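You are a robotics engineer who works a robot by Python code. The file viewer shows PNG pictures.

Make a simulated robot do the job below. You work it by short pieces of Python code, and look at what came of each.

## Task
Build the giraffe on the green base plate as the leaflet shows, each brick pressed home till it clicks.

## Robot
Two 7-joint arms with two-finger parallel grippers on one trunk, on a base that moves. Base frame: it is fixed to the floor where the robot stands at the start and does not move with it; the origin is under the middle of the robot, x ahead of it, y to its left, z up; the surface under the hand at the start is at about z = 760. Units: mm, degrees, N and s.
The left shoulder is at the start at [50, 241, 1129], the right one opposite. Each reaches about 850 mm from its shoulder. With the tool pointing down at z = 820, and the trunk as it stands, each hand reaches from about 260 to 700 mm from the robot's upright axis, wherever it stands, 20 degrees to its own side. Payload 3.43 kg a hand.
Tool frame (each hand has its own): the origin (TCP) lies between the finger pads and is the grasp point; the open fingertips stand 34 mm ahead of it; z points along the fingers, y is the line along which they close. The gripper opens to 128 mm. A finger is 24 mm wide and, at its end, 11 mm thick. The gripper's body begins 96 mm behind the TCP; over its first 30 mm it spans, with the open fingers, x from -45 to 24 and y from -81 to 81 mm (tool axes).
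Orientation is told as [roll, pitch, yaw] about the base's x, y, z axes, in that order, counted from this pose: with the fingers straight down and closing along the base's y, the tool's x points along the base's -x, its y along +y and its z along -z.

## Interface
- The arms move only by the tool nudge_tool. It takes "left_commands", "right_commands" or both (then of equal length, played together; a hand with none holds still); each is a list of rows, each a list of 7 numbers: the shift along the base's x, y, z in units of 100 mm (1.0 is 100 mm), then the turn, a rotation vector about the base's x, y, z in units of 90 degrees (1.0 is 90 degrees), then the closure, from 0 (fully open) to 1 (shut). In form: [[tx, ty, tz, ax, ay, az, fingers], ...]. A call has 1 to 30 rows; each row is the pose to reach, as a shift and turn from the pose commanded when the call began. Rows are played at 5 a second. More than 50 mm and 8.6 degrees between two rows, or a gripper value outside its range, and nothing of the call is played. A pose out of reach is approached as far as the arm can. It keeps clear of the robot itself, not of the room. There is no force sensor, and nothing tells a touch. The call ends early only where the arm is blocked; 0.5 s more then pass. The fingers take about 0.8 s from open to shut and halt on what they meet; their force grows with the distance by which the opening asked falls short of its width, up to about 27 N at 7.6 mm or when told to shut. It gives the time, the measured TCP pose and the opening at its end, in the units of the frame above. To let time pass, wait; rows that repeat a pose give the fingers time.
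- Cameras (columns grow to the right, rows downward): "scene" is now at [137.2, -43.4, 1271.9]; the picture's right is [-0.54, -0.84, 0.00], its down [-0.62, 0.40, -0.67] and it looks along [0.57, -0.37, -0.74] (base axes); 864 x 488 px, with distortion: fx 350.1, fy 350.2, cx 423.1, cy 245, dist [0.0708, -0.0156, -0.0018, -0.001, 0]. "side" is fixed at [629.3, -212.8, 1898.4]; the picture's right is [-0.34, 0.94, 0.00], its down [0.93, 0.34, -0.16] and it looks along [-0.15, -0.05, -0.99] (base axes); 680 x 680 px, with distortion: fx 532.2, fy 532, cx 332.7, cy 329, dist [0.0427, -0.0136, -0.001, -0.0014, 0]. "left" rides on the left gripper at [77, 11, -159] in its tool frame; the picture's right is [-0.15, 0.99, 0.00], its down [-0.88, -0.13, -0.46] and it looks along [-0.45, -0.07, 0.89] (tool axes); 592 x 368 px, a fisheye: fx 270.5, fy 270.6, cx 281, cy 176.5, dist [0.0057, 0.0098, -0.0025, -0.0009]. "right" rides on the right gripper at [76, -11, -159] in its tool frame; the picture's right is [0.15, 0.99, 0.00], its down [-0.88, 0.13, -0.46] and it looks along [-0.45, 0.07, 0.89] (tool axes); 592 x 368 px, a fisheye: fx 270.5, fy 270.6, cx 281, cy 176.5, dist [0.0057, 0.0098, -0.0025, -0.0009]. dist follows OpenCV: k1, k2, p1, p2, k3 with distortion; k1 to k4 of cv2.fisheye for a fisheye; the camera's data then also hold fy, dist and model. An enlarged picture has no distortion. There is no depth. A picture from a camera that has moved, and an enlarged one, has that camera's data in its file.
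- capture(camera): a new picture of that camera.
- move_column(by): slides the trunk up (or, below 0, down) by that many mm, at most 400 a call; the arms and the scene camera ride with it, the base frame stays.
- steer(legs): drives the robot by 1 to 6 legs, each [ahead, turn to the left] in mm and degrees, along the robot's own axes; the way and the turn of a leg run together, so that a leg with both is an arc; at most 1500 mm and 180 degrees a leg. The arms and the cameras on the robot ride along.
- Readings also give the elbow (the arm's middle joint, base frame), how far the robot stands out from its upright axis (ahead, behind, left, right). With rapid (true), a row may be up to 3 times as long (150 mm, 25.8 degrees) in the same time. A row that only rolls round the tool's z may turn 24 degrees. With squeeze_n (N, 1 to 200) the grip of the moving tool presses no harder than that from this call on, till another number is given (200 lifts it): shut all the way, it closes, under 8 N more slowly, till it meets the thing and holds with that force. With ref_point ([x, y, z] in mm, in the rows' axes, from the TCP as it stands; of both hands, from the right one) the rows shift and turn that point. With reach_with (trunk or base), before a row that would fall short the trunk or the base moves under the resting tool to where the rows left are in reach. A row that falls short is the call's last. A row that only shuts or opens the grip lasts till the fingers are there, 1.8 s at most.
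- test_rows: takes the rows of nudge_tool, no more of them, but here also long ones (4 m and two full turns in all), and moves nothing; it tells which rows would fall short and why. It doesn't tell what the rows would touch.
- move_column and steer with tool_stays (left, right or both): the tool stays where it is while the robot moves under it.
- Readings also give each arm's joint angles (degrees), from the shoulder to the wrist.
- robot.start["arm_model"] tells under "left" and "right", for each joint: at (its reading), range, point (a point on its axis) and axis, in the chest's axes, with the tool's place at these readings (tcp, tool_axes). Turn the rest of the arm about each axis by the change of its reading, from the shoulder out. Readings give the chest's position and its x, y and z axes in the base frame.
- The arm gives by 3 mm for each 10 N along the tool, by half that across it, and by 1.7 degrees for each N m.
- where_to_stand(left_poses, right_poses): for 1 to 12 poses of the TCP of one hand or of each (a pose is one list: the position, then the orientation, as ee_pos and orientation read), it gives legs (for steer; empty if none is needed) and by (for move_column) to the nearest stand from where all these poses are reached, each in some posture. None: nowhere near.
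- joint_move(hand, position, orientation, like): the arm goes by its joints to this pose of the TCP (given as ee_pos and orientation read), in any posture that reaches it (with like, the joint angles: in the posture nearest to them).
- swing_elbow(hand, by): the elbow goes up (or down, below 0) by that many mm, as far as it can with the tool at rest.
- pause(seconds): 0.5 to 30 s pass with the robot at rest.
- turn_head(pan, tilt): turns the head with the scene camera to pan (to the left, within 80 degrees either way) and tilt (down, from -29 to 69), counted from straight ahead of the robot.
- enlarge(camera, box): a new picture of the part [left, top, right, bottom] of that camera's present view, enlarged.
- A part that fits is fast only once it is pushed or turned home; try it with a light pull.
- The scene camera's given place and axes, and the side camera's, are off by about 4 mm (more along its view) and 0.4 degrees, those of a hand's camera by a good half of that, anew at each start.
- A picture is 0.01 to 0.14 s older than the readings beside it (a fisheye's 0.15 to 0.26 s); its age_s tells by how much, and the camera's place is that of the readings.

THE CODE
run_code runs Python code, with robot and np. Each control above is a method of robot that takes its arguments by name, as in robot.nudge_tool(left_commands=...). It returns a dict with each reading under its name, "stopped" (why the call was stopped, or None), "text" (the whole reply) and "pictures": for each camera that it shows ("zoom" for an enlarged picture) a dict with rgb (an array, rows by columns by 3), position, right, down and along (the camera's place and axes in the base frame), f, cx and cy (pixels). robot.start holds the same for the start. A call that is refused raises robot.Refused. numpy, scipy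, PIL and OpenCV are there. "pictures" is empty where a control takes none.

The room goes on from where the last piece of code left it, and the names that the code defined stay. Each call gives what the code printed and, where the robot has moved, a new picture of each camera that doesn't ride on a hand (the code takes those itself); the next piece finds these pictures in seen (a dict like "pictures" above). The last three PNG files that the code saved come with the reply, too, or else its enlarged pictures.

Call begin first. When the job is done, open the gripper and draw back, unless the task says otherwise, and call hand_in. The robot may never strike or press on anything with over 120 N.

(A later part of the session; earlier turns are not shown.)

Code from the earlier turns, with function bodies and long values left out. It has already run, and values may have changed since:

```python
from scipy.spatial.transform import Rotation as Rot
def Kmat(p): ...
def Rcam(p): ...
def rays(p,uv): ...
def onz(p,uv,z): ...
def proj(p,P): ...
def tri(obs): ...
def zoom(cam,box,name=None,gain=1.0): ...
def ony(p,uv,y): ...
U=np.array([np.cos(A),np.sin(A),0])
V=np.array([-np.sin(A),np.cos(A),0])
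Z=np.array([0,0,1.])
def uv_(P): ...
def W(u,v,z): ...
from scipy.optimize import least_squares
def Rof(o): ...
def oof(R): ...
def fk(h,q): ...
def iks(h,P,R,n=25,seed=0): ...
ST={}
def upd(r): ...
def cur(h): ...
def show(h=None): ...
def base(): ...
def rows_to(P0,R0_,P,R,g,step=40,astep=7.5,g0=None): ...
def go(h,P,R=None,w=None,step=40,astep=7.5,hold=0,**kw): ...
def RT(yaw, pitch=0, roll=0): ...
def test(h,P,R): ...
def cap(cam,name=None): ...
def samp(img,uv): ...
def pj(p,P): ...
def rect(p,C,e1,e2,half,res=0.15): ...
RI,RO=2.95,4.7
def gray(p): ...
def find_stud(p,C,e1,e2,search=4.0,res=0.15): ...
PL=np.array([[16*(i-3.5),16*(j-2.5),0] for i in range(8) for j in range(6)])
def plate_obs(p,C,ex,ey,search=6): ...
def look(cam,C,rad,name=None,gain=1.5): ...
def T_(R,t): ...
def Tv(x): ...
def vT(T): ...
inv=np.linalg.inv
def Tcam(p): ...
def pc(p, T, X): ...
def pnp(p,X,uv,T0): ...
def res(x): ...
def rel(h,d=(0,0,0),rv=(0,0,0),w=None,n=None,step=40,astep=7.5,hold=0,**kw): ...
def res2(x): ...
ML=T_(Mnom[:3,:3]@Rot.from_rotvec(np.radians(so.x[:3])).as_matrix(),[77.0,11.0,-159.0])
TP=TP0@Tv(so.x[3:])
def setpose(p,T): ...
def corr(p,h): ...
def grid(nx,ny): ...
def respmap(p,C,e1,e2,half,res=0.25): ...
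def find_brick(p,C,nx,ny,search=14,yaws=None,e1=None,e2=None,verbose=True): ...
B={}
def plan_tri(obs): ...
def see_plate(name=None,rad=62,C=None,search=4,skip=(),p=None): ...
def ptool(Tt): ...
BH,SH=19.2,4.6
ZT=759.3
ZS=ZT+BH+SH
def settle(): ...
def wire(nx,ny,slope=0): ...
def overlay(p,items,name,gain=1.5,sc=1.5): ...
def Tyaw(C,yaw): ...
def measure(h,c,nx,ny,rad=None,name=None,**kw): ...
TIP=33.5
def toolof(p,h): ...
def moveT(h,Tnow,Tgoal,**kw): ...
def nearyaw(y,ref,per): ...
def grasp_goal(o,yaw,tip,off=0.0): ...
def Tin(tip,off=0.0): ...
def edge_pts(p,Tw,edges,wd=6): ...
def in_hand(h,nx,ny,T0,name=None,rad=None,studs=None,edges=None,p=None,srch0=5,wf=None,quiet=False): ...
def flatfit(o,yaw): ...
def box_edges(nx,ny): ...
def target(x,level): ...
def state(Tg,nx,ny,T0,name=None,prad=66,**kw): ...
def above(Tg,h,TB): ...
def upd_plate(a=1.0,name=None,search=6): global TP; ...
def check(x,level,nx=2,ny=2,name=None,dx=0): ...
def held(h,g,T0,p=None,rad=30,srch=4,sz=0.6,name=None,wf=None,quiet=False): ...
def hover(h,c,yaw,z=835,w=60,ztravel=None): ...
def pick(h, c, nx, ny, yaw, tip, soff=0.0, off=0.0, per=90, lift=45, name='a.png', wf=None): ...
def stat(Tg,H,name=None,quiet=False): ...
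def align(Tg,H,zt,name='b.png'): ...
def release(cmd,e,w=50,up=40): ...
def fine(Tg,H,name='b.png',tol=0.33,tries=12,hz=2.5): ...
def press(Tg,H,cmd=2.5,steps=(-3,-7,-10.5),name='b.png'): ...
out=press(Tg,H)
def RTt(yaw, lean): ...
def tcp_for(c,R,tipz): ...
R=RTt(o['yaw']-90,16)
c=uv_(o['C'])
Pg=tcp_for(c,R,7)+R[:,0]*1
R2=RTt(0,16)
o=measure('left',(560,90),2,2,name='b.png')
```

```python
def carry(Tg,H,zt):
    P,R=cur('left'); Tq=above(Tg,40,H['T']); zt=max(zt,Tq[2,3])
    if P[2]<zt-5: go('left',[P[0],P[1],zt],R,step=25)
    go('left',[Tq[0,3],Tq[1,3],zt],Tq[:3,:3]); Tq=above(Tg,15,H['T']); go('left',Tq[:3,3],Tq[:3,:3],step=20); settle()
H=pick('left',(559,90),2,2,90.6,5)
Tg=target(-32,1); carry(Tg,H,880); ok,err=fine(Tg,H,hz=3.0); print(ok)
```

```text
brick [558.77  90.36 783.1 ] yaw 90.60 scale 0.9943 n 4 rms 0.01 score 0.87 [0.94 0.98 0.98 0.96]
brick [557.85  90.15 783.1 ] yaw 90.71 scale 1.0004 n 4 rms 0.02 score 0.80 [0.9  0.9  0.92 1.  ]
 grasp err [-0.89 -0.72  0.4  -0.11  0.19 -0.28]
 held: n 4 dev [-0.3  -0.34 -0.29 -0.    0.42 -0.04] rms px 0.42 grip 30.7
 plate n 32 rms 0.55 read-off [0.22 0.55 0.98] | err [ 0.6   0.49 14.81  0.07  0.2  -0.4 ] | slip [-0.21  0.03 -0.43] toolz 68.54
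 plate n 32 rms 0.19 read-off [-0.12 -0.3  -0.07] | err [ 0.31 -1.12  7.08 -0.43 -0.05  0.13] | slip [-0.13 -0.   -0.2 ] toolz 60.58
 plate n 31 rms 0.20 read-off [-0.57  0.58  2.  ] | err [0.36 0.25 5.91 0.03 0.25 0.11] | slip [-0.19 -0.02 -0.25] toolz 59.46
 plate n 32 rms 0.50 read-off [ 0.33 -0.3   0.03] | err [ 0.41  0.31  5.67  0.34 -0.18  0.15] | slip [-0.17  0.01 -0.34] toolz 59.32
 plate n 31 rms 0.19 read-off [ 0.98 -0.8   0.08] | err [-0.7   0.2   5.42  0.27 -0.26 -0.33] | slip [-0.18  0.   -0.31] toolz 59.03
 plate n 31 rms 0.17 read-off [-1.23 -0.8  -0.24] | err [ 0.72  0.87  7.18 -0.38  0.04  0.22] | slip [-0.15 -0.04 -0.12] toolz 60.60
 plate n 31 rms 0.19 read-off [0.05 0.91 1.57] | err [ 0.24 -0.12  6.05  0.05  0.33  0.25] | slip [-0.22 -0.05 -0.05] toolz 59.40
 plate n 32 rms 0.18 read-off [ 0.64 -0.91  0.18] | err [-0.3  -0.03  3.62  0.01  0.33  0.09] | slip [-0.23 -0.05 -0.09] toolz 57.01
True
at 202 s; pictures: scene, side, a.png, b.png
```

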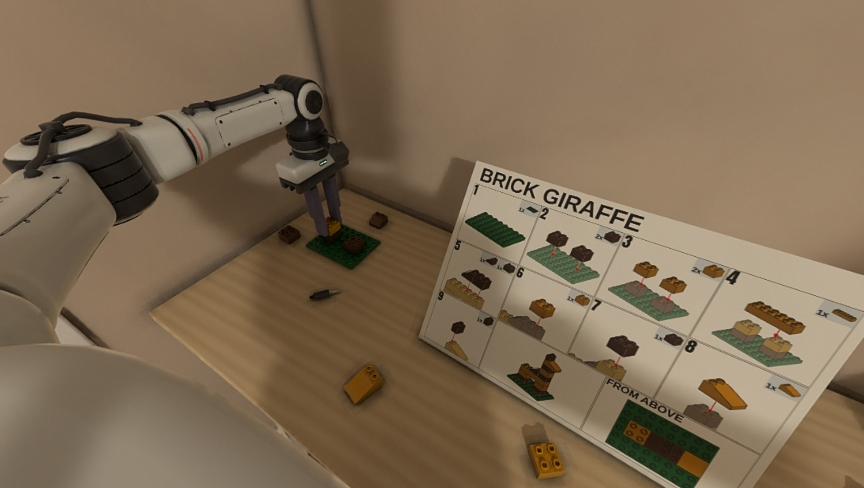

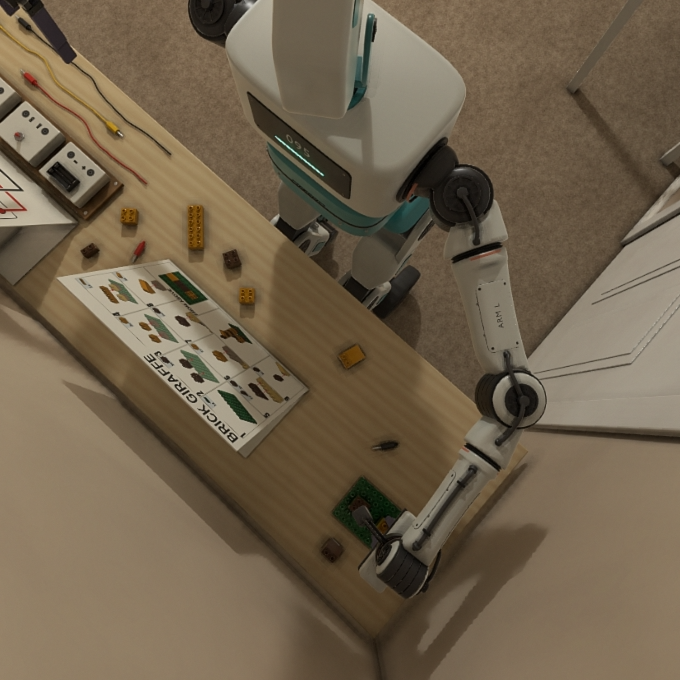

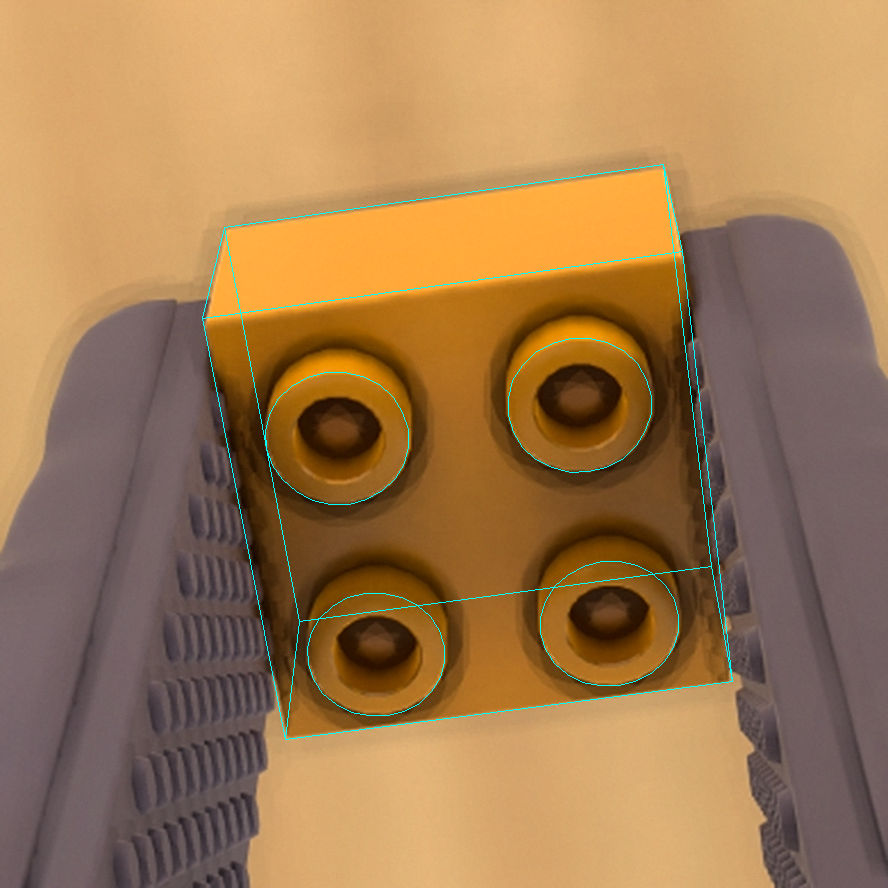

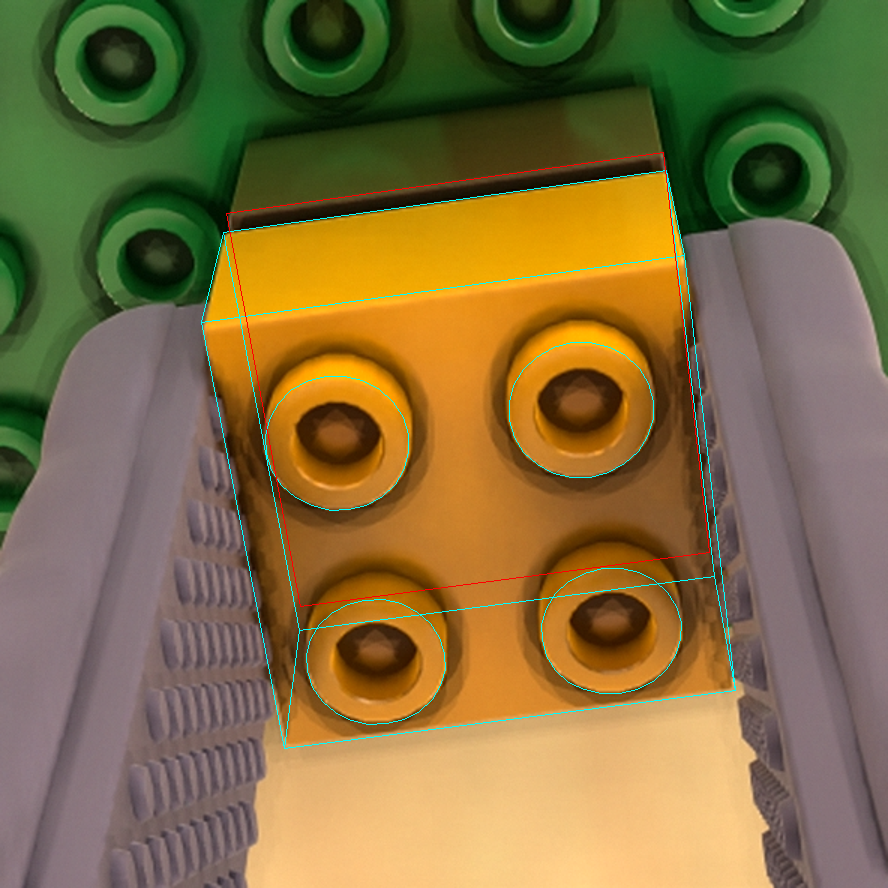

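```python
SKIP={i*6+j for i in range(1,7) for j in (2,3)}
def is_green(p,f):
    th=np.linspace(0,6.28,12); c=samp(p['rgb'].astype(np.float32),pj(p,f['X']+3.8*(np.cos(th)[:,None]*U+np.sin(th)[:,None]*V)))
    return np.mean(c[:,1]>1.15*c[:,0])>0.9
def see_plate(name=None,rad=62,C=None,search=4,skip=None,p=None):
    C=TP[:3,3] if C is None else C
    if p is None: p=corr(look('left',C,rad,name),'left')
    ob=[(k,f) for k,f in plate_obs(p,TP[:3,3],TP[:3,0],TP[:3,1],search) if k not in SKIP and is_green(p,f)]
    assert len(ob)>=6,('few plate studs',len(ob))
    for it in range(3):
        X=PL[[k for k,f in ob]]; uv=np.array([f['uv'] for k,f in ob]); T0=inv(Tcam(p))@TP
        cam=inv(TP)@Tcam(p)
        so=least_squares(lambda x:np.r_[(pc(p,T0@Tv(x),X)-uv).ravel()/0.12,x[3:5]/0.12],np.zeros(6),loss='soft_l1'); T=T0@Tv(so.x)
        r_=np.linalg.norm(pc(p,T,X)-uv,axis=1); keep=r_<max(0.45,3*np.median(r_))
        if keep.all(): break
        ob=[o for o,k in zip(ob,keep) if k]
    Twc=TP@inv(T)
    return setpose(p,Twc),Twc@inv(ML),len(ob),np.sqrt(np.mean(r_**2)/2),vT(inv(TP)@Tcam(p)@T)
stat(Tg,H)
out=press(Tg,H,cmd=2.5)
if out[1][2]<0.3:
    release(*out); upd_plate(0.7); check(-32,1,name='b.png')
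pz=look('scene',TP[:3,3]+Z*20,70,'c.png',1.8)
```

```text
plate n 24 rms 0.12 read-off [ 0.64 -0.92  0.16] | err [-0.68  0.09  3.15  0.02  0.31  0.07] | slip [-0.22 -0.05 -0.07] toolz 57.02
 plate n 24 rms 0.13 read-off [ 0.25 -0.21  0.54] | err [-0.63  0.17  2.64  0.25  0.22  0.03] | slip [-0.17 -0.02  0.02] toolz 56.42
 plate n 23 rms 0.13 read-off [0.29 0.45 0.94] | err [-0.62  0.03 -0.    0.18  0.25  0.01] | slip [-0.19 -0.08 -0.11] toolz 53.90
 plate n 25 rms 0.14 read-off [ 0.85 -0.96 -0.37] | err [-0.67  0.15 -0.55  0.12  0.46  0.05] | slip [-0.23 -0.   -0.4 ] toolz 53.65
plate moved [ 0.77 -0.55  0.43  0.07 -0.05 -0.01] n 27 now [764.34 218.12 769.56] yaw -0.38281905604710076
check: offset [-0.28  0.06] yaw 0.12 scale 0.9994 n 4 dz by scale -0.12 view slope [ 0.36 -0.05]
at 210 s; pictures: scene, side, b.png, c.png
```

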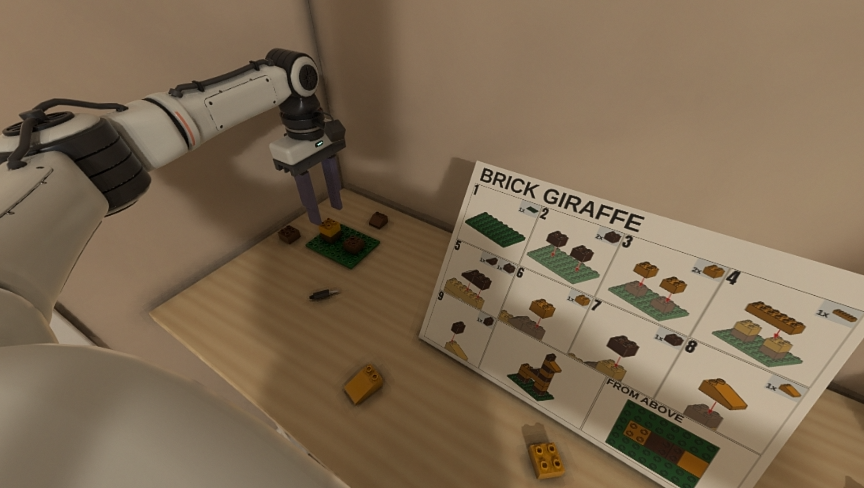

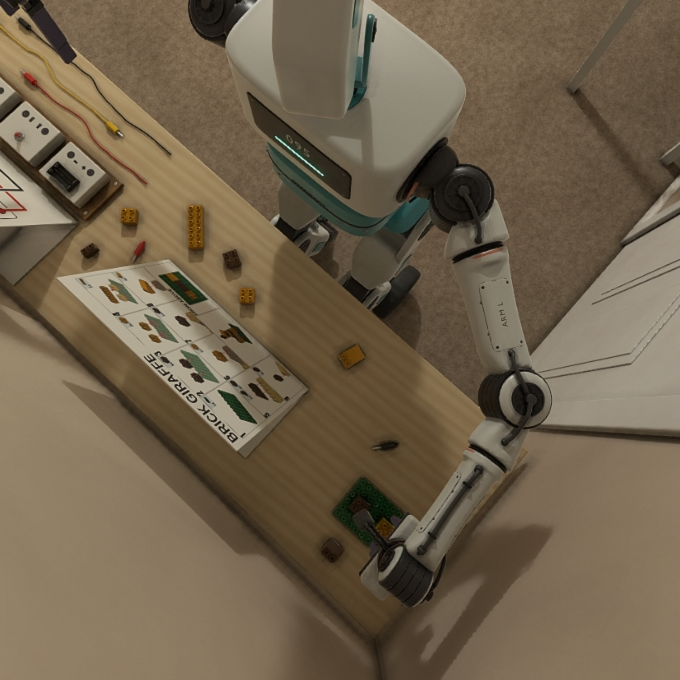

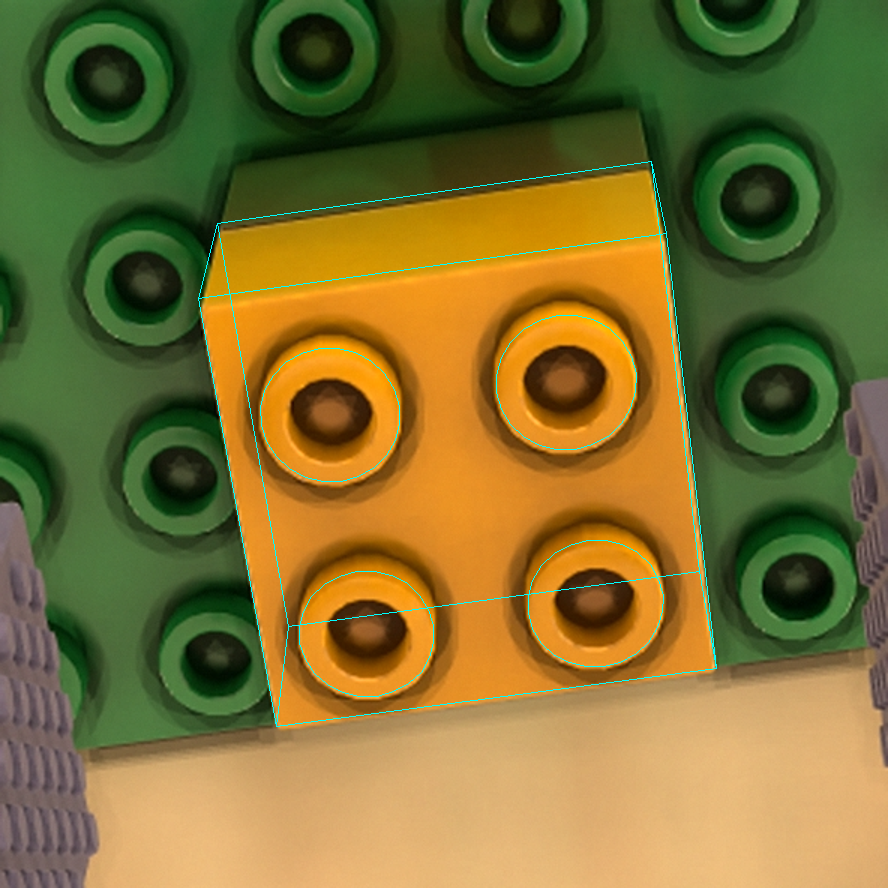

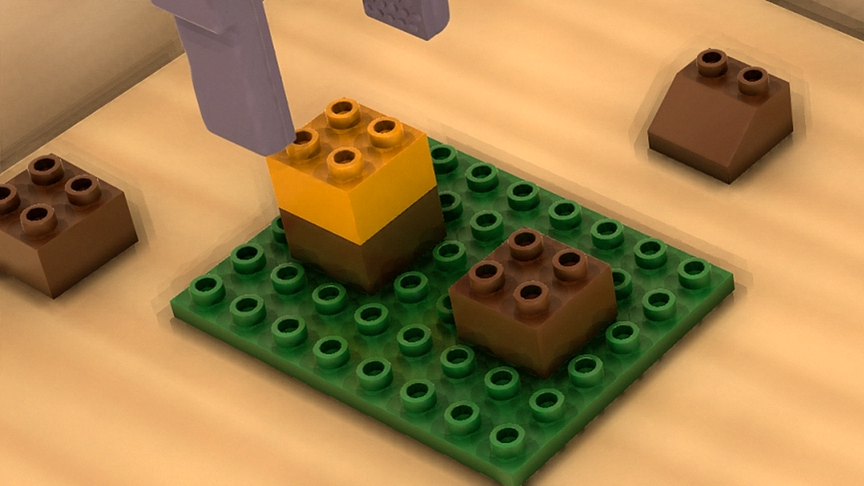

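```python
def anchored(cam,rad=75,C=None,name=None,search=7):
    C=TP[:3,3] if C is None else C
    p=look(cam,C,rad,name)
    if cam=='left': p=corr(p,'left')
    if cam in AOFF: p=setpose(p,T_(np.eye(3),AOFF[cam])@Tcam(p))
    ob=[(k,f) for k,f in plate_obs(p,TP[:3,3],TP[:3,0],TP[:3,1],search) if k not in SKIP and is_green(p,f)]
    d=np.array([f['d'] for k,f in ob]); med=np.median(d,0); ob=[o for o,e in zip(ob,d) if np.linalg.norm(e-med)<1.5]
    for it in range(3):
        X=PL[[k for k,f in ob]]; uv=np.array([f['uv'] for k,f in ob]); T0=inv(Tcam(p))@TP
        so=least_squares(lambda x:np.r_[(pc(p,T0@Tv(x),X)-uv).ravel()/0.15,x[3:5]/(0.12 if cam=='left' else 0.4)],np.zeros(6),loss='soft_l1'); T=T0@Tv(so.x)
        r_=np.linalg.norm(pc(p,T,X)-uv,axis=1); keep=r_<max(0.45,3*np.median(r_))
        if keep.all(): break
        ob=[o for o,k in zip(ob,keep) if k]
    print(' ',cam,'n',len(ob),'rms %.2f'%np.sqrt(np.mean(r_**2)/2),so.x)
    return TP@inv(T)
AOFF={}
def check3d(lst,names=(None,None)):
    Ts={c:anchored(c) for c in ('left','scene')}
    for x,level,g in lst:
        Tg=target(x,level); g=np.array(g,float)+[0,0,BH+SH]; Xw=g@Tg[:3,:3].T+Tg[:3,3]; ps={}
        for c,nm in zip(Ts,names):
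            ps[c]=setpose(look(c,Xw.mean(0)-Z*8,np.abs(g[:,:2]-g[:,:2].mean(0)).max()+24,nm),Ts[c])
        ds=[]
        for X in Xw:
            fs={c:find_stud(ps[c],X,TP[:3,0],TP[:3,1],2.5) for c in ps}
            if all(f and f['inl']>0.6 and abs(f['r']-RI)<0.25 for f in fs.values()):
                Y,e=tri([(ps[c],fs[c]['uv']) for c in ps]); ds.append([*(TP[:3,:3].T@(Y-X)),e[0]])
        ds=np.array(ds); print('x',x,'level',level,'n',len(ds),'mean offset',ds.mean(0) if len(ds) else None,'z each',ds[:,2] if len(ds) else None)
check3d([(-32,1,grid(2,2)),(32,0,grid(2,2))])
pz=look('scene',(target(-32,1)@[0,0,0,1])[:3],32,'c.png',1.8)
```

```text
left n 28 rms 0.14 [ 0.23 -0.2   0.57  0.07 -0.05 -0.01]
  scene n 15 rms 0.09 [ -0.12 -10.59   4.72   0.2    0.23  -0.07]
x -32 level 1 n 2 mean offset [-0.29  0.1  -0.3   0.03] z each [-0.32 -0.27]
x 32 level 0 n 3 mean offset [0.08 0.35 0.01 0.4 ] z each [ 0.36 -0.22 -0.11]
at 210 s; pictures: c.png
```

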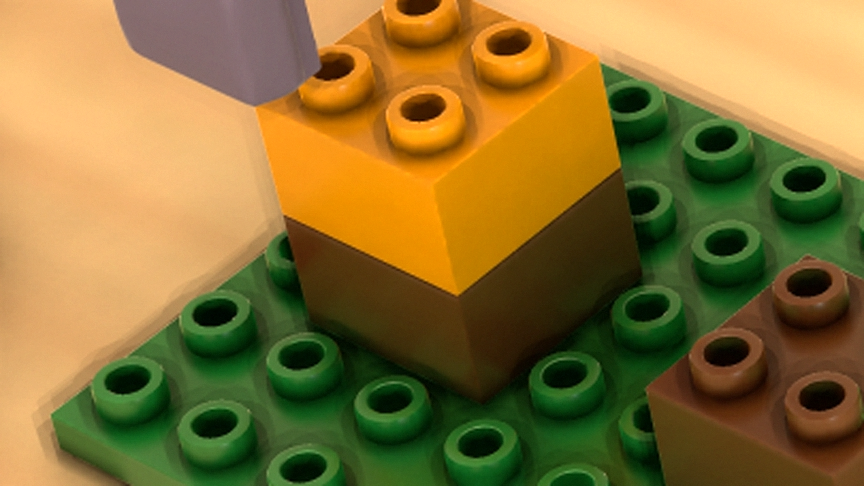

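```python
AOFF['scene']=-(TP[:3,:3]@np.array([-0.1,5.4,4.7]))
go('left',W(700,200,920),RT(80),w=60); go('left',W(580,50,900),RT(60)); settle(); show('left')
r=upd(robot.turn_head(pan=-15,tilt=45)); 
for nm,c,nx,ny in (('y2',(592,-280),2,2),('b5',(551,-361),2,2),('y26',(550,-472),6,2),('y3',(627,-595),2,2),('b12',(738,-603),1,2)):
    C=W(*c,ZS); p=look('side',C,8*max(nx,ny)+30); B[nm]=find_brick(p,C,nx,ny)
for nm,P,R in [('y2',W(592,-280,800),RT(39.7)),('y2',W(592,-280,800),RT(-50.3)),('b5',W(551,-361,800),RT(0)),('b5',W(551,-361,800),RT(60)),('y26',W(550,-472,800),RT(40))]:
    print(nm,test('left',P,R))
```

```text
left uvz [579.73  50.56 902.4 ] ori [ 0.3  0.1 39.1] tyaw 59.9 grip 60.0 q [ 75.  78. -70. 127.  91. -96. 109.] elb [ 368.  266. 1106.]
t 212.6 stopped None
brick [ 590.41 -283.06  783.1 ] yaw 40.06 scale 0.9984 n 4 rms 0.01 score 1.20 [1. 1. 1. 1.]
brick [ 550.58 -363.85  783.1 ] yaw -29.79 scale 0.9985 n 4 rms 0.01 score 1.16 [1. 1. 1. 1.]
brick [ 549.24 -472.02  783.1 ] yaw 43.30 scale 0.9992 n 12 rms 0.02 score 1.11 [1. 1. 1. 1. 1. 1. 1. 1. 1. 1. 1. 1.]
brick [ 626.48 -598.47  783.1 ] yaw 39.00 scale 0.9983 n 4 rms 0.01 score 1.18 [1. 1. 1. 1.]
brick [ 738.25 -608.49  783.1 ] yaw 76.94 scale 0.9980 n 2 rms 0.00 score 1.19 [1. 1.]
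y2 every row is in reach
y2 every row is in reach
b5 every row is in reach
b5 every row is in reach
y26 left hand would fall short: row 1 (row 1: the arm would meet the robot's body; short by 27.0 mm and 1.0 degrees; no clear posture reaches the last pose from here; it does with the tool turned by [-14.0, -5.0, 0.0] degrees about the base axes; with reach_with the robot looks for a place from which the rows are in reach)
at 214 s; pictures: scene, side, 611_zoom.png, 613_zoom.png, 615_zoom.png
```

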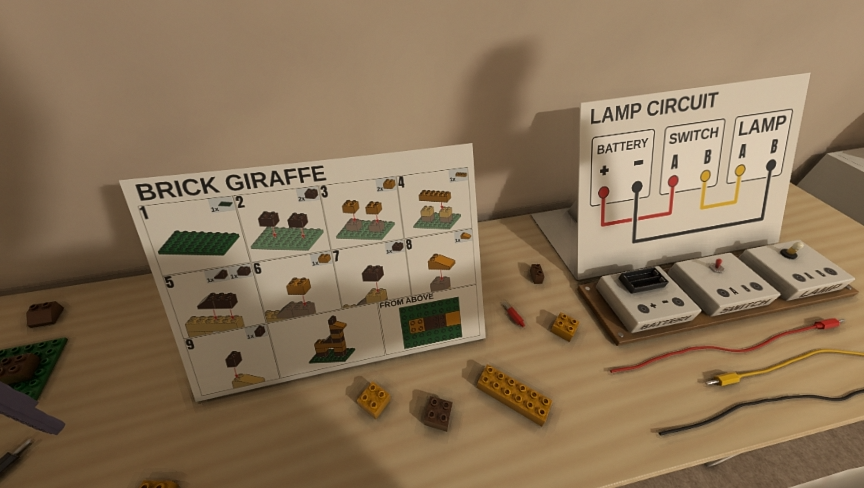

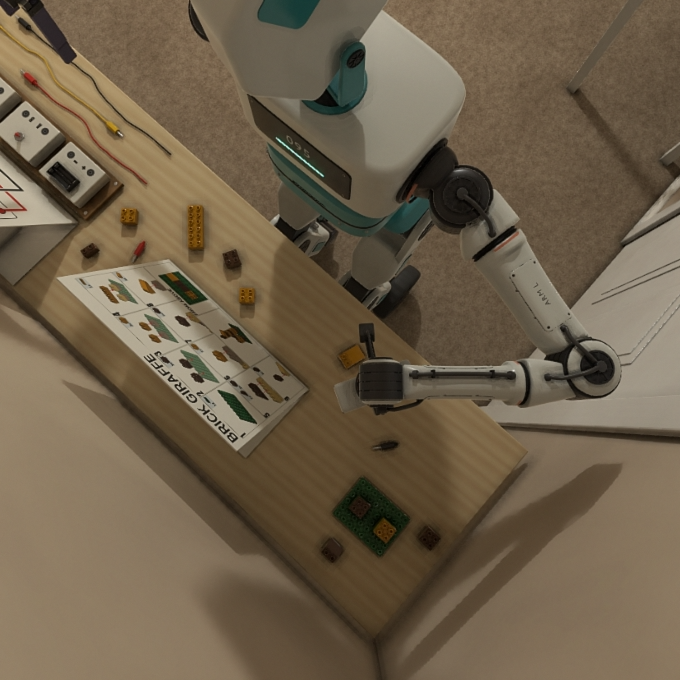

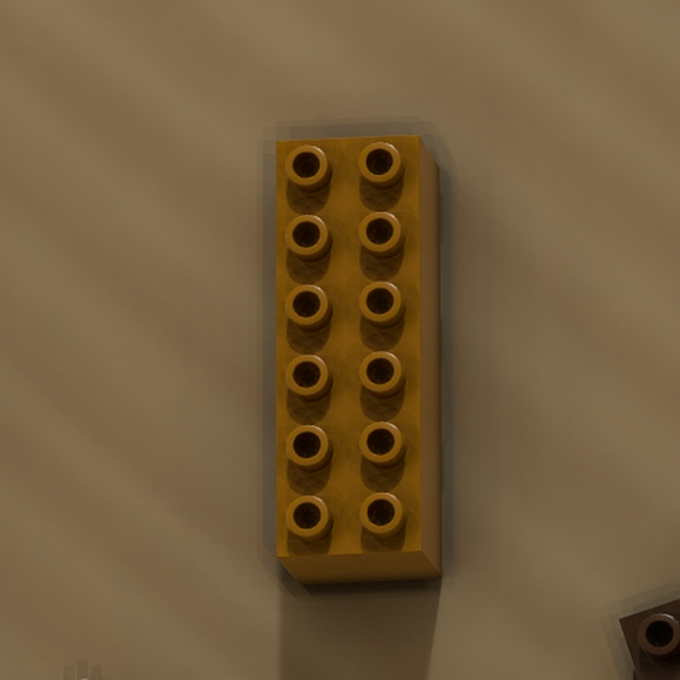

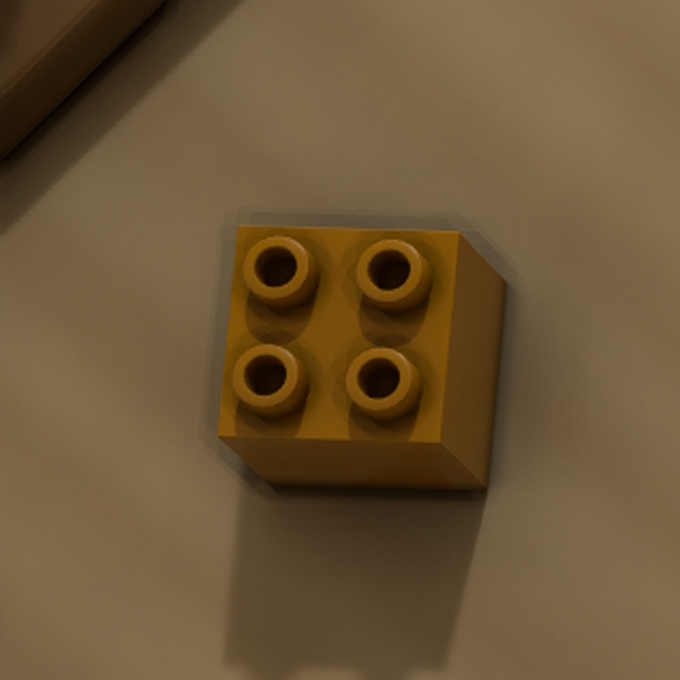

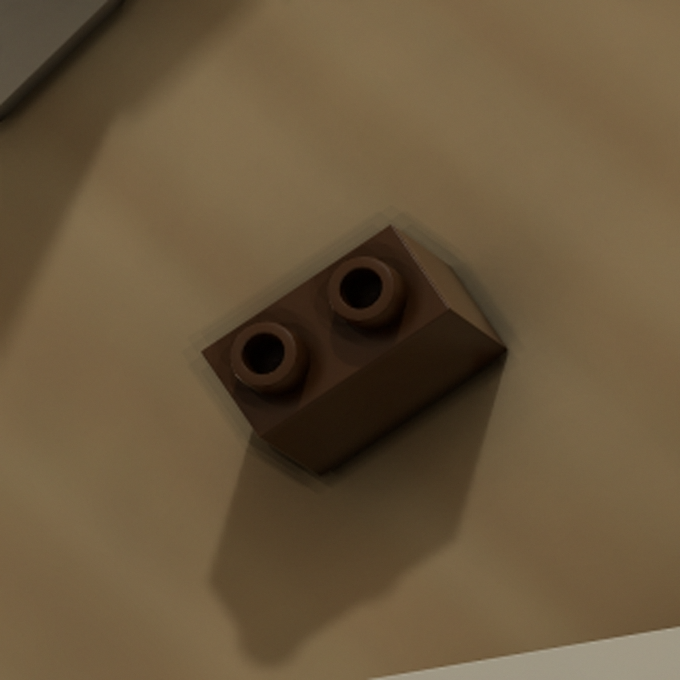

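```python
r=upd(robot.turn_head(pan=28,tilt=42))
go('left',W(580,-150,880),RT(40)); show('left')
hover('left',(591,-280),40); show('left')
H=pick('left',(591,-280),2,2,40,5)
go('left',W(580,-150,880),RT(40)); go('left',W(600,80,890),RT(70))
Tg=target(32,1); carry(Tg,H,890); ok,err=fine(Tg,H,hz=3.0); print(ok)
```

```text
left uvz [ 581.82 -149.54  880.6 ] ori [ 0.4 -0.1 19.2] tyaw 40.0 grip 60.0 q [ 78.  38. -78. 125.  85. -99. 125.] elb [ 537.  142. 1072.]
t 217.3 stopped None
left uvz [ 589.52 -280.76  835.6 ] ori [-0.4  0.2 19.2] tyaw 40.0 grip 60.0 q [ 74.  14. -84. 108.  76. -96. 132.] elb [ 583.   21. 1043.]
t 219.4 stopped None
brick [ 587.54 -279.32  783.1 ] yaw 39.93 scale 0.9964 n 4 rms 0.00 score 0.96 [0.98 1.   1.   1.  ]
brick [ 586.59 -279.52  783.1 ] yaw 39.81 scale 0.9969 n 4 rms 0.02 score 0.89 [1. 1. 1. 1.]
 grasp err [ 0.31 -0.45 -0.49  0.08 -0.08 -0.28]
 held: n 4 dev [-0.43 -0.33 -0.82  0.07  0.42  0.14] rms px 0.50 grip 30.8
 plate n 11 rms 0.10 read-off [0.5  0.42 0.32] | err [-1.07  1.38 15.33 -0.1   0.36 -0.19] | slip [-0.28 -0.04 -0.5 ] toolz 68.75
 plate n 11 rms 0.12 read-off [-0.38  0.35  1.46] | err [ 0.35  1.1   5.69  0.15 -0.01  0.3 ] | slip [-0.2  -0.02 -0.19] toolz 58.81
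 plate n 11 rms 0.13 read-off [ 0.42 -1.69  0.87] | err [ 0.66  0.16  5.71  0.08 -0.06 -0.25] | slip [-0.22 -0.07 -0.24] toolz 58.88
 plate n 11 rms 0.12 read-off [-0.14  0.18  0.06] | err [ 0.15  1.    6.97  0.14  0.05 -0.21] | slip [-0.21 -0.08  0.01] toolz 59.89
 plate n 12 rms 0.16 read-off [-1.14  0.33  1.39] | err [-0.14 -0.98  5.71 -0.59  0.09  0.23] | slip [-0.22 -0.08 -0.25] toolz 58.89
 plate n 11 rms 0.11 read-off [-0.27  0.23 -0.35] | err [0.14 0.31 6.12 0.08 0.02 0.37] | slip [-0.25 -0.12 -0.18] toolz 59.24
 plate n 11 rms 0.13 read-off [ 0.59 -0.53  0.69] | err [ 0.24  0.38  5.58  0.1  -0.16 -0.27] | slip [-0.19 -0.04 -0.36] toolz 58.87
 plate n 11 rms 0.13 read-off [-0.38 -1.32  1.19] | err [ 0.76 -0.13  5.63 -0.13  0.35 -0.23] | slip [-0.21 -0.08 -0.27] toolz 58.82
 plate n 11 rms 0.14 read-off [-0.36 -0.62  2.28] | err [-0.23  0.37  5.62  0.14 -0.14  0.27] | slip [-0.19 -0.05 -0.31] toolz 58.86
 plate n 11 rms 0.12 read-off [ 0.01 -0.74  0.97] | err [-0.53 -0.51  5.73  0.18  0.05 -0.22] | slip [-0.25 -0.04 -0.19] toolz 58.86
 plate n 10 rms 0.10 read-off [ 0.2  -0.02  0.41] | err [ 0.72  0.01  4.85 -0.33 -0.36  0.28] | slip [-0.23 -0.03 -0.39] toolz 58.17
 plate n 11 rms 0.13 read-off [-0.7  -0.47  0.24] | err [-0.15 -0.25  5.64 -0.15  0.38  0.26] | slip [-0.22 -0.08 -0.22] toolz 58.79
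 plate n 11 rms 0.12 read-off [-0.24  0.37  0.65] | err [-0.3  -0.03  3.54 -0.13  0.37 -0.1 ] | slip [-0.21 -0.04 -0.4 ] toolz 56.87
True
at 253 s; pictures: scene, side, a.png, b.png
```

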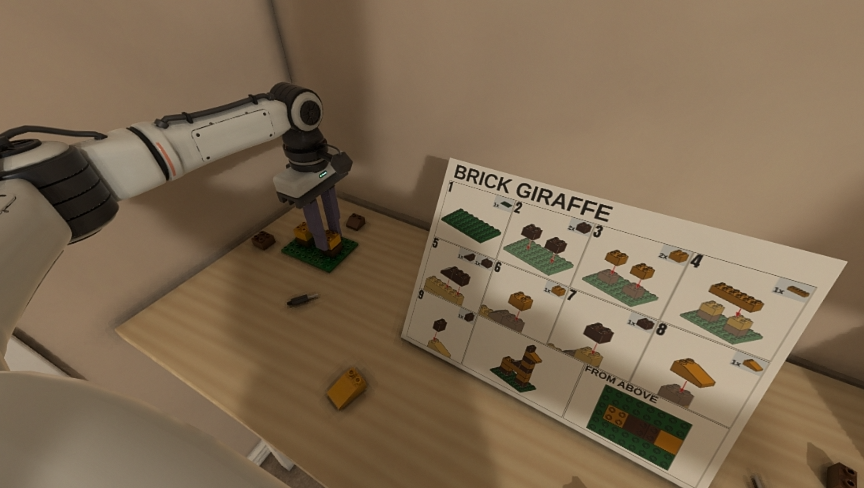

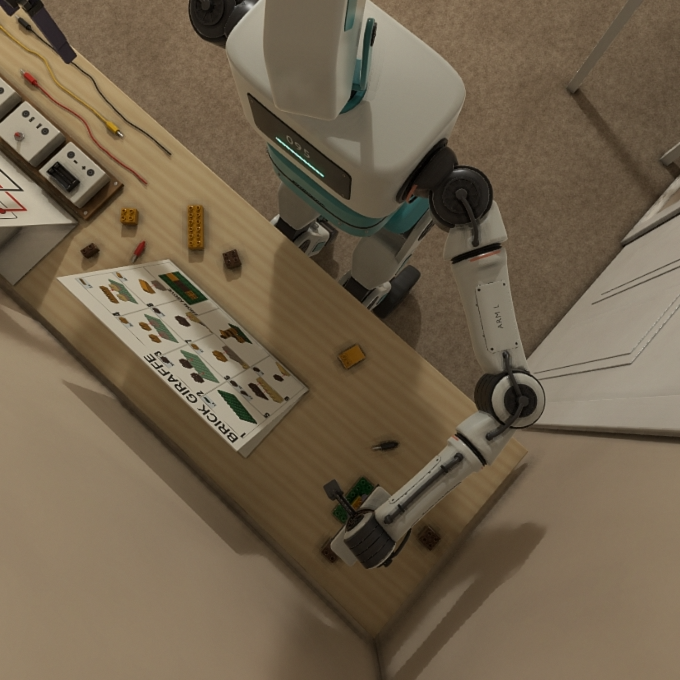

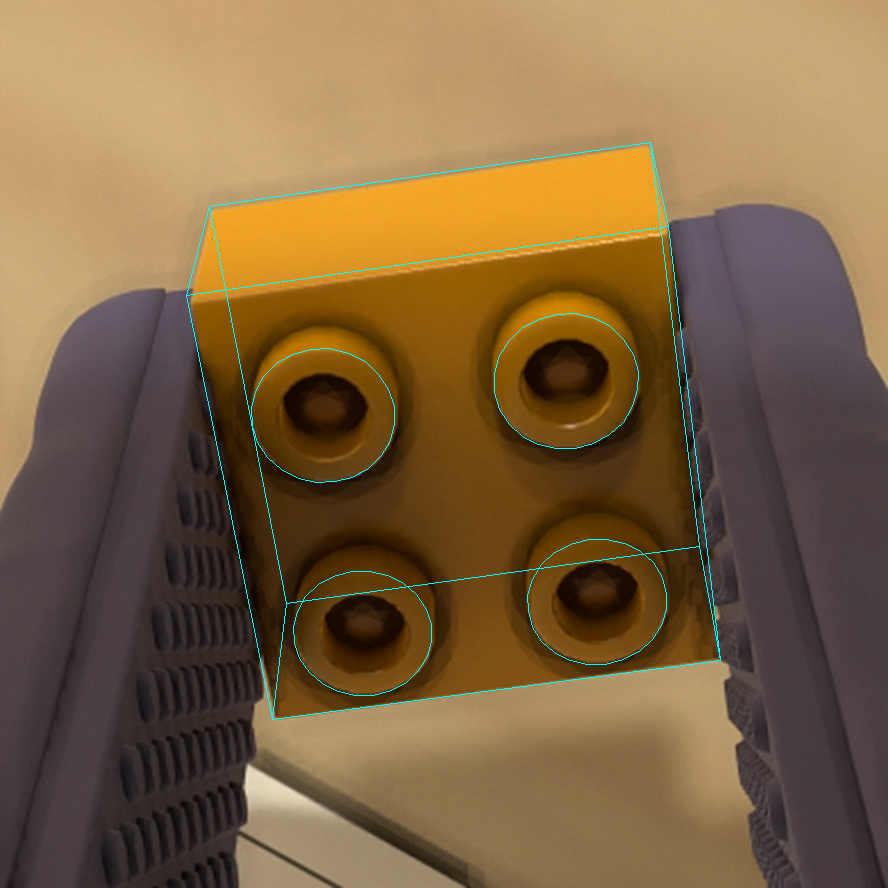

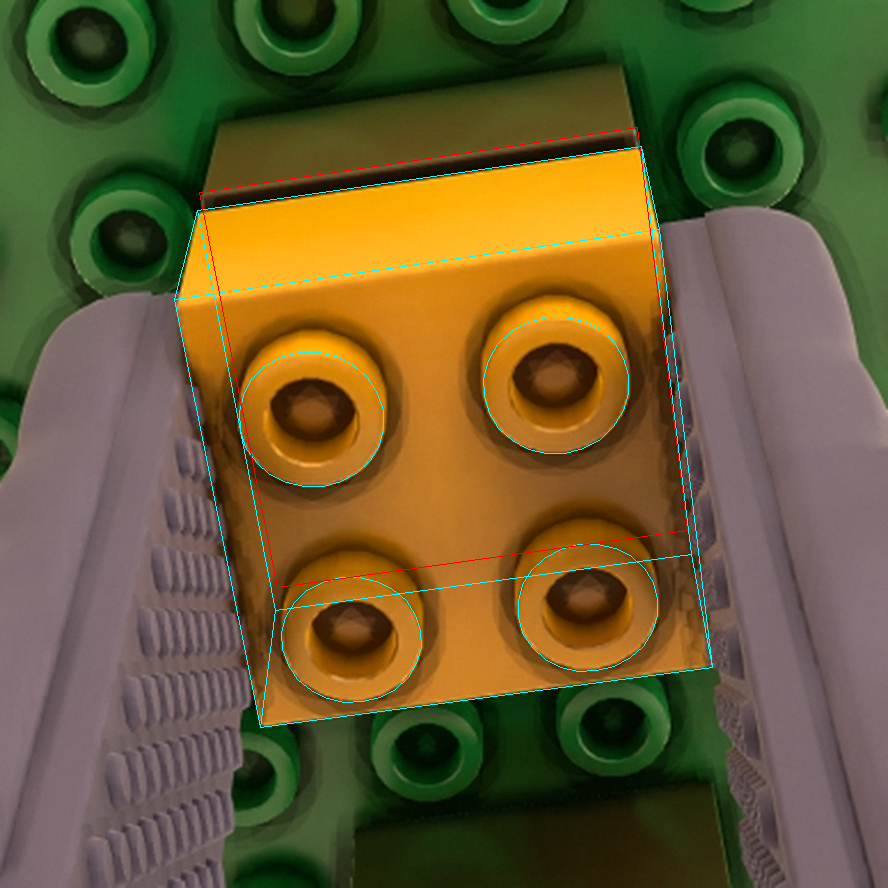

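```python
out=press(Tg,H,cmd=2.5,steps=(-3,-7.5,-11))
if out[1][2]<0.3:
    release(*out,up=60); upd_plate(0.7); check(32,1); check3d([(-32,1,grid(2,2)),(32,1,grid(2,2))])
pz=look('scene',TP[:3,3]+Z*20,60,'c.png',1.8)
```

```text
plate n 11 rms 0.10 read-off [ 0.03 -0.04  1.4 ] | err [-0.68  0.02  2.62  0.02  0.44 -0.01] | slip [-0.23 -0.08 -0.25] toolz 56.30
 plate n 10 rms 0.08 read-off [-0.28 -0.26  0.13] | err [-0.6   0.03 -0.39  0.04  0.51 -0.01] | slip [-0.25 -0.1  -0.31] toolz 53.34
 plate n 10 rms 0.10 read-off [-0.37 -0.07 -0.36] | err [-0.63  0.06 -0.49  0.1   0.63  0.12] | slip [-0.28 -0.08 -0.38] toolz 53.32
plate moved [ 0.7  -0.45  0.87  0.01 -0.15 -0.25] n 27 now [764.02 217.63 769.55] yaw -0.5609685782980165
check: offset [-0.08 -0.02] yaw 0.07 scale 0.9977 n 4 dz by scale -0.53 view slope [ 0.32 -0.05]
  left n 27 rms 0.13 [ 0.21 -0.13  0.83  0.01 -0.13 -0.08]
  scene n 22 rms 0.11 [ 0.18  0.05 -0.17  0.27  0.26 -0.06]
x -32 level 1 n 3 mean offset [-0.13 -0.01 -0.05  0.08] z each [-0.08 -0.07 -0.01]
x 32 level 1 n 4 mean offset [-0.08  0.04 -0.11  0.08] z each [-0.13 -0.12 -0.1  -0.08]
at 260 s; pictures: scene, side, b.png, c.png
```

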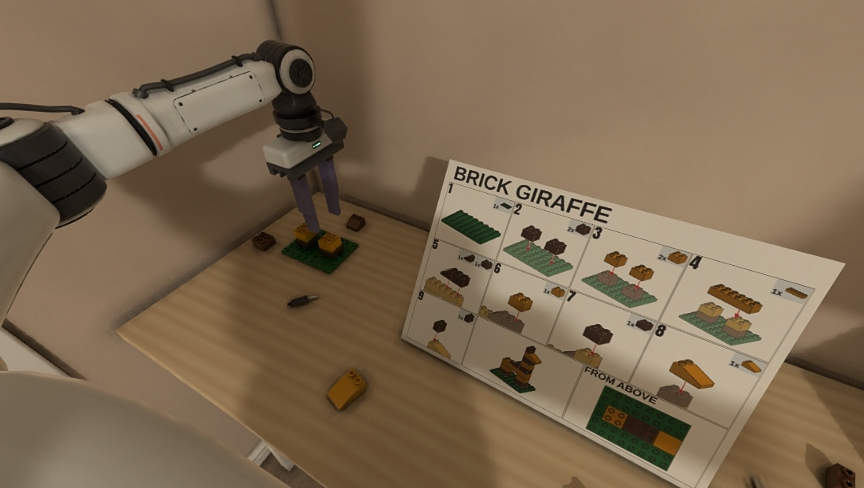

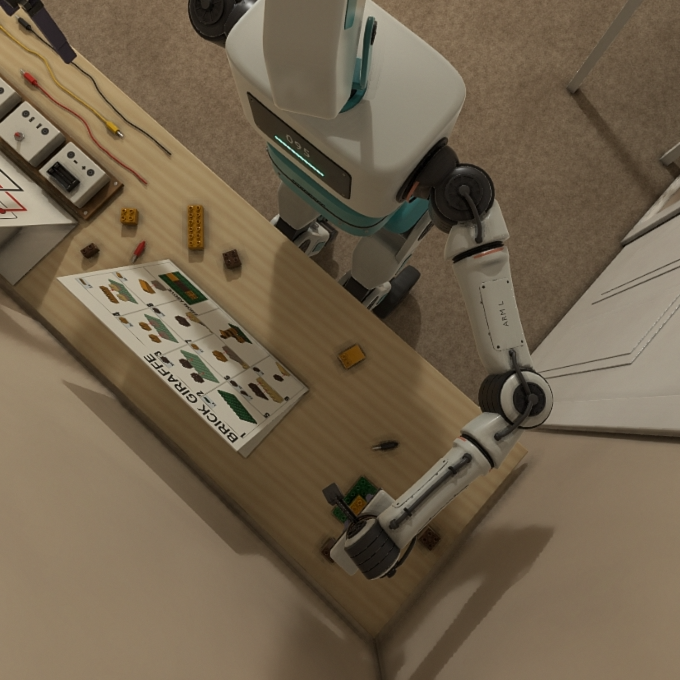

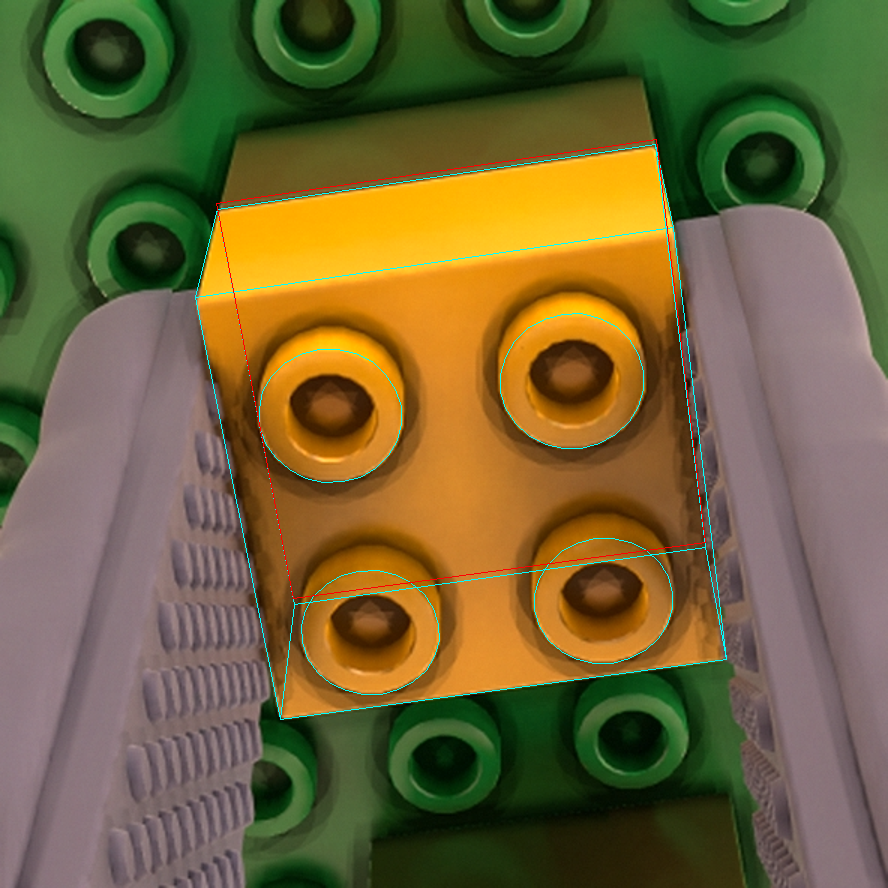

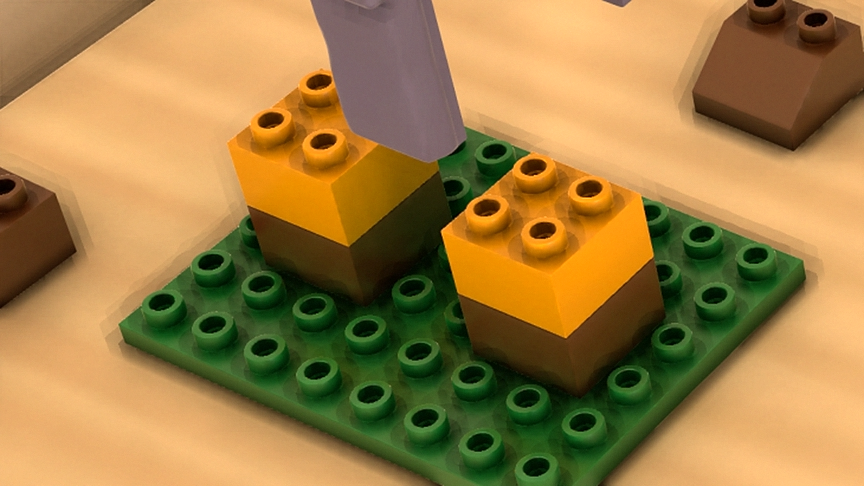

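```python
go('left',W(640,150,920),RT(70)); 
r=upd(robot.turn_head(pan=-28,tilt=42)); p2,_=cap('scene','a.png')
zoom('side',[0,150,200,350],'b.png',1.4)
for nm,P,yaw in [('y26',(549,-470,850),43),('S',(570,-230,800),20),('y3',(626,-596,800),39),('y3',(626,-596,800),-51),('b12',(738,-605,800),-13)]:
    so=iks('right',np.array(P,float)-[233,-275,1129],Rof((0,0,yaw)),14); print(nm)
    for q,e,mg in sorted(so,key=lambda a:-a[2])[:5]: print('  ',q.round(),(e+[233,-275,1129]).round(),round(mg))
show()
```

```text
y26
   [ 110.   50. -122.  134.   88.  -69.   38.] [ 485. -744. 1192.] 10
   [ 86.  55. -96. 134.  82. -85.  36.] [ 475. -760. 1114.] 10
   [-61. 134.  48. 134.  91. -62.  38.] [ 488. -729. 1226.] 5
   [  44.   47.  -49.  134.   70. -113.   30.] [ 448. -731.  977.] 2
   [  43.   46.  -48.  134. -111.  114. -151.] [ 447. -728.  971.] 1
S
   [ 78.   6. -96. 102.  77. -86.  77.] [ 586. -529. 1063.] 29
   [  81.    6.  -98.  102. -101.   83. -103.] [ 589. -527. 1076.] 29
   [ 72.   6. -90. 102.  72. -92.  75.] [ 578. -531. 1033.] 23
   [  47.    1.  -67.  102.   48. -114.   62.] [ 516. -504.  924.] 1
   [  47.    1.  -67.  102.   48. -114.   62.] [ 516. -504.  924.] 1
y3
   [ 33.  59. -38. 114.  66. -99.   2.] [ 389. -776.  995.] 16
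   [-48. 144.   9. 114. 113. -33.   2.] [ 486. -694. 1283.] 3
   [  21.   46.  -18.  114.   54. -113.   -7.] [ 381. -733.  929.] 2
   [  89.   68. -107.  114.  -98.   74. -171.] [ 418. -796. 1121.] 1
   [-66. 119.  42. 114.  90. -61.  10.] [ 438. -780. 1182.] 0
y3
   [ 66.  68. -80. 114.  77. -83.  97.] [ 406. -797. 1078.] 30
   [  54.   67.  -66.  114. -106.   87.  -84.] [ 401. -794. 1055.] 28
   [  44.   64.  -53.  114. -109.   92.  -86.] [ 395. -789. 1031.] 23
   [  33.   59.  -38.  114. -114.   99.  -88.] [ 389. -776.  996.] 16
   [ 118.   58. -144.  114.   92.  -58.  100.] [ 444. -773. 1196.] 3
b12
   [  85.   53.  -99.   86.  -92.   77. -133.] [ 485. -751. 1107.] 38
   [ 65.  52. -69.  86.  75. -89.  45.] [ 473. -747. 1046.] 26
   [ 100.   49. -123.   86.   99.  -66.   46.] [ 498. -739. 1157.] 24
   [  44.   40.  -35.   86. -126.  106. -143.] [ 465. -708.  966.] 9
   [ 107.  -20.  135.   86. -113.  -54.  -39.] [ 569. -422. 1204.] 3
left uvz [639.86 152.46 917.1 ] ori [-0.1  0.2 49.1] tyaw 69.9 grip 50.2 q [ 75.  79. -68. 106.  90. -98.  96.] elb [ 364.  268. 1110.]
right uvz [ 485.34 -795.28 1069.6 ] ori [  0.1  -0.1 -20.9] tyaw -0.1 grip 128.1 q [  59.  111.  -33.  109.  -70.  112. -173.] elb [ 209. -813. 1188.]
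t 263.3 stopped None
at 263 s; pictures: scene, side, a.png, b.png
```

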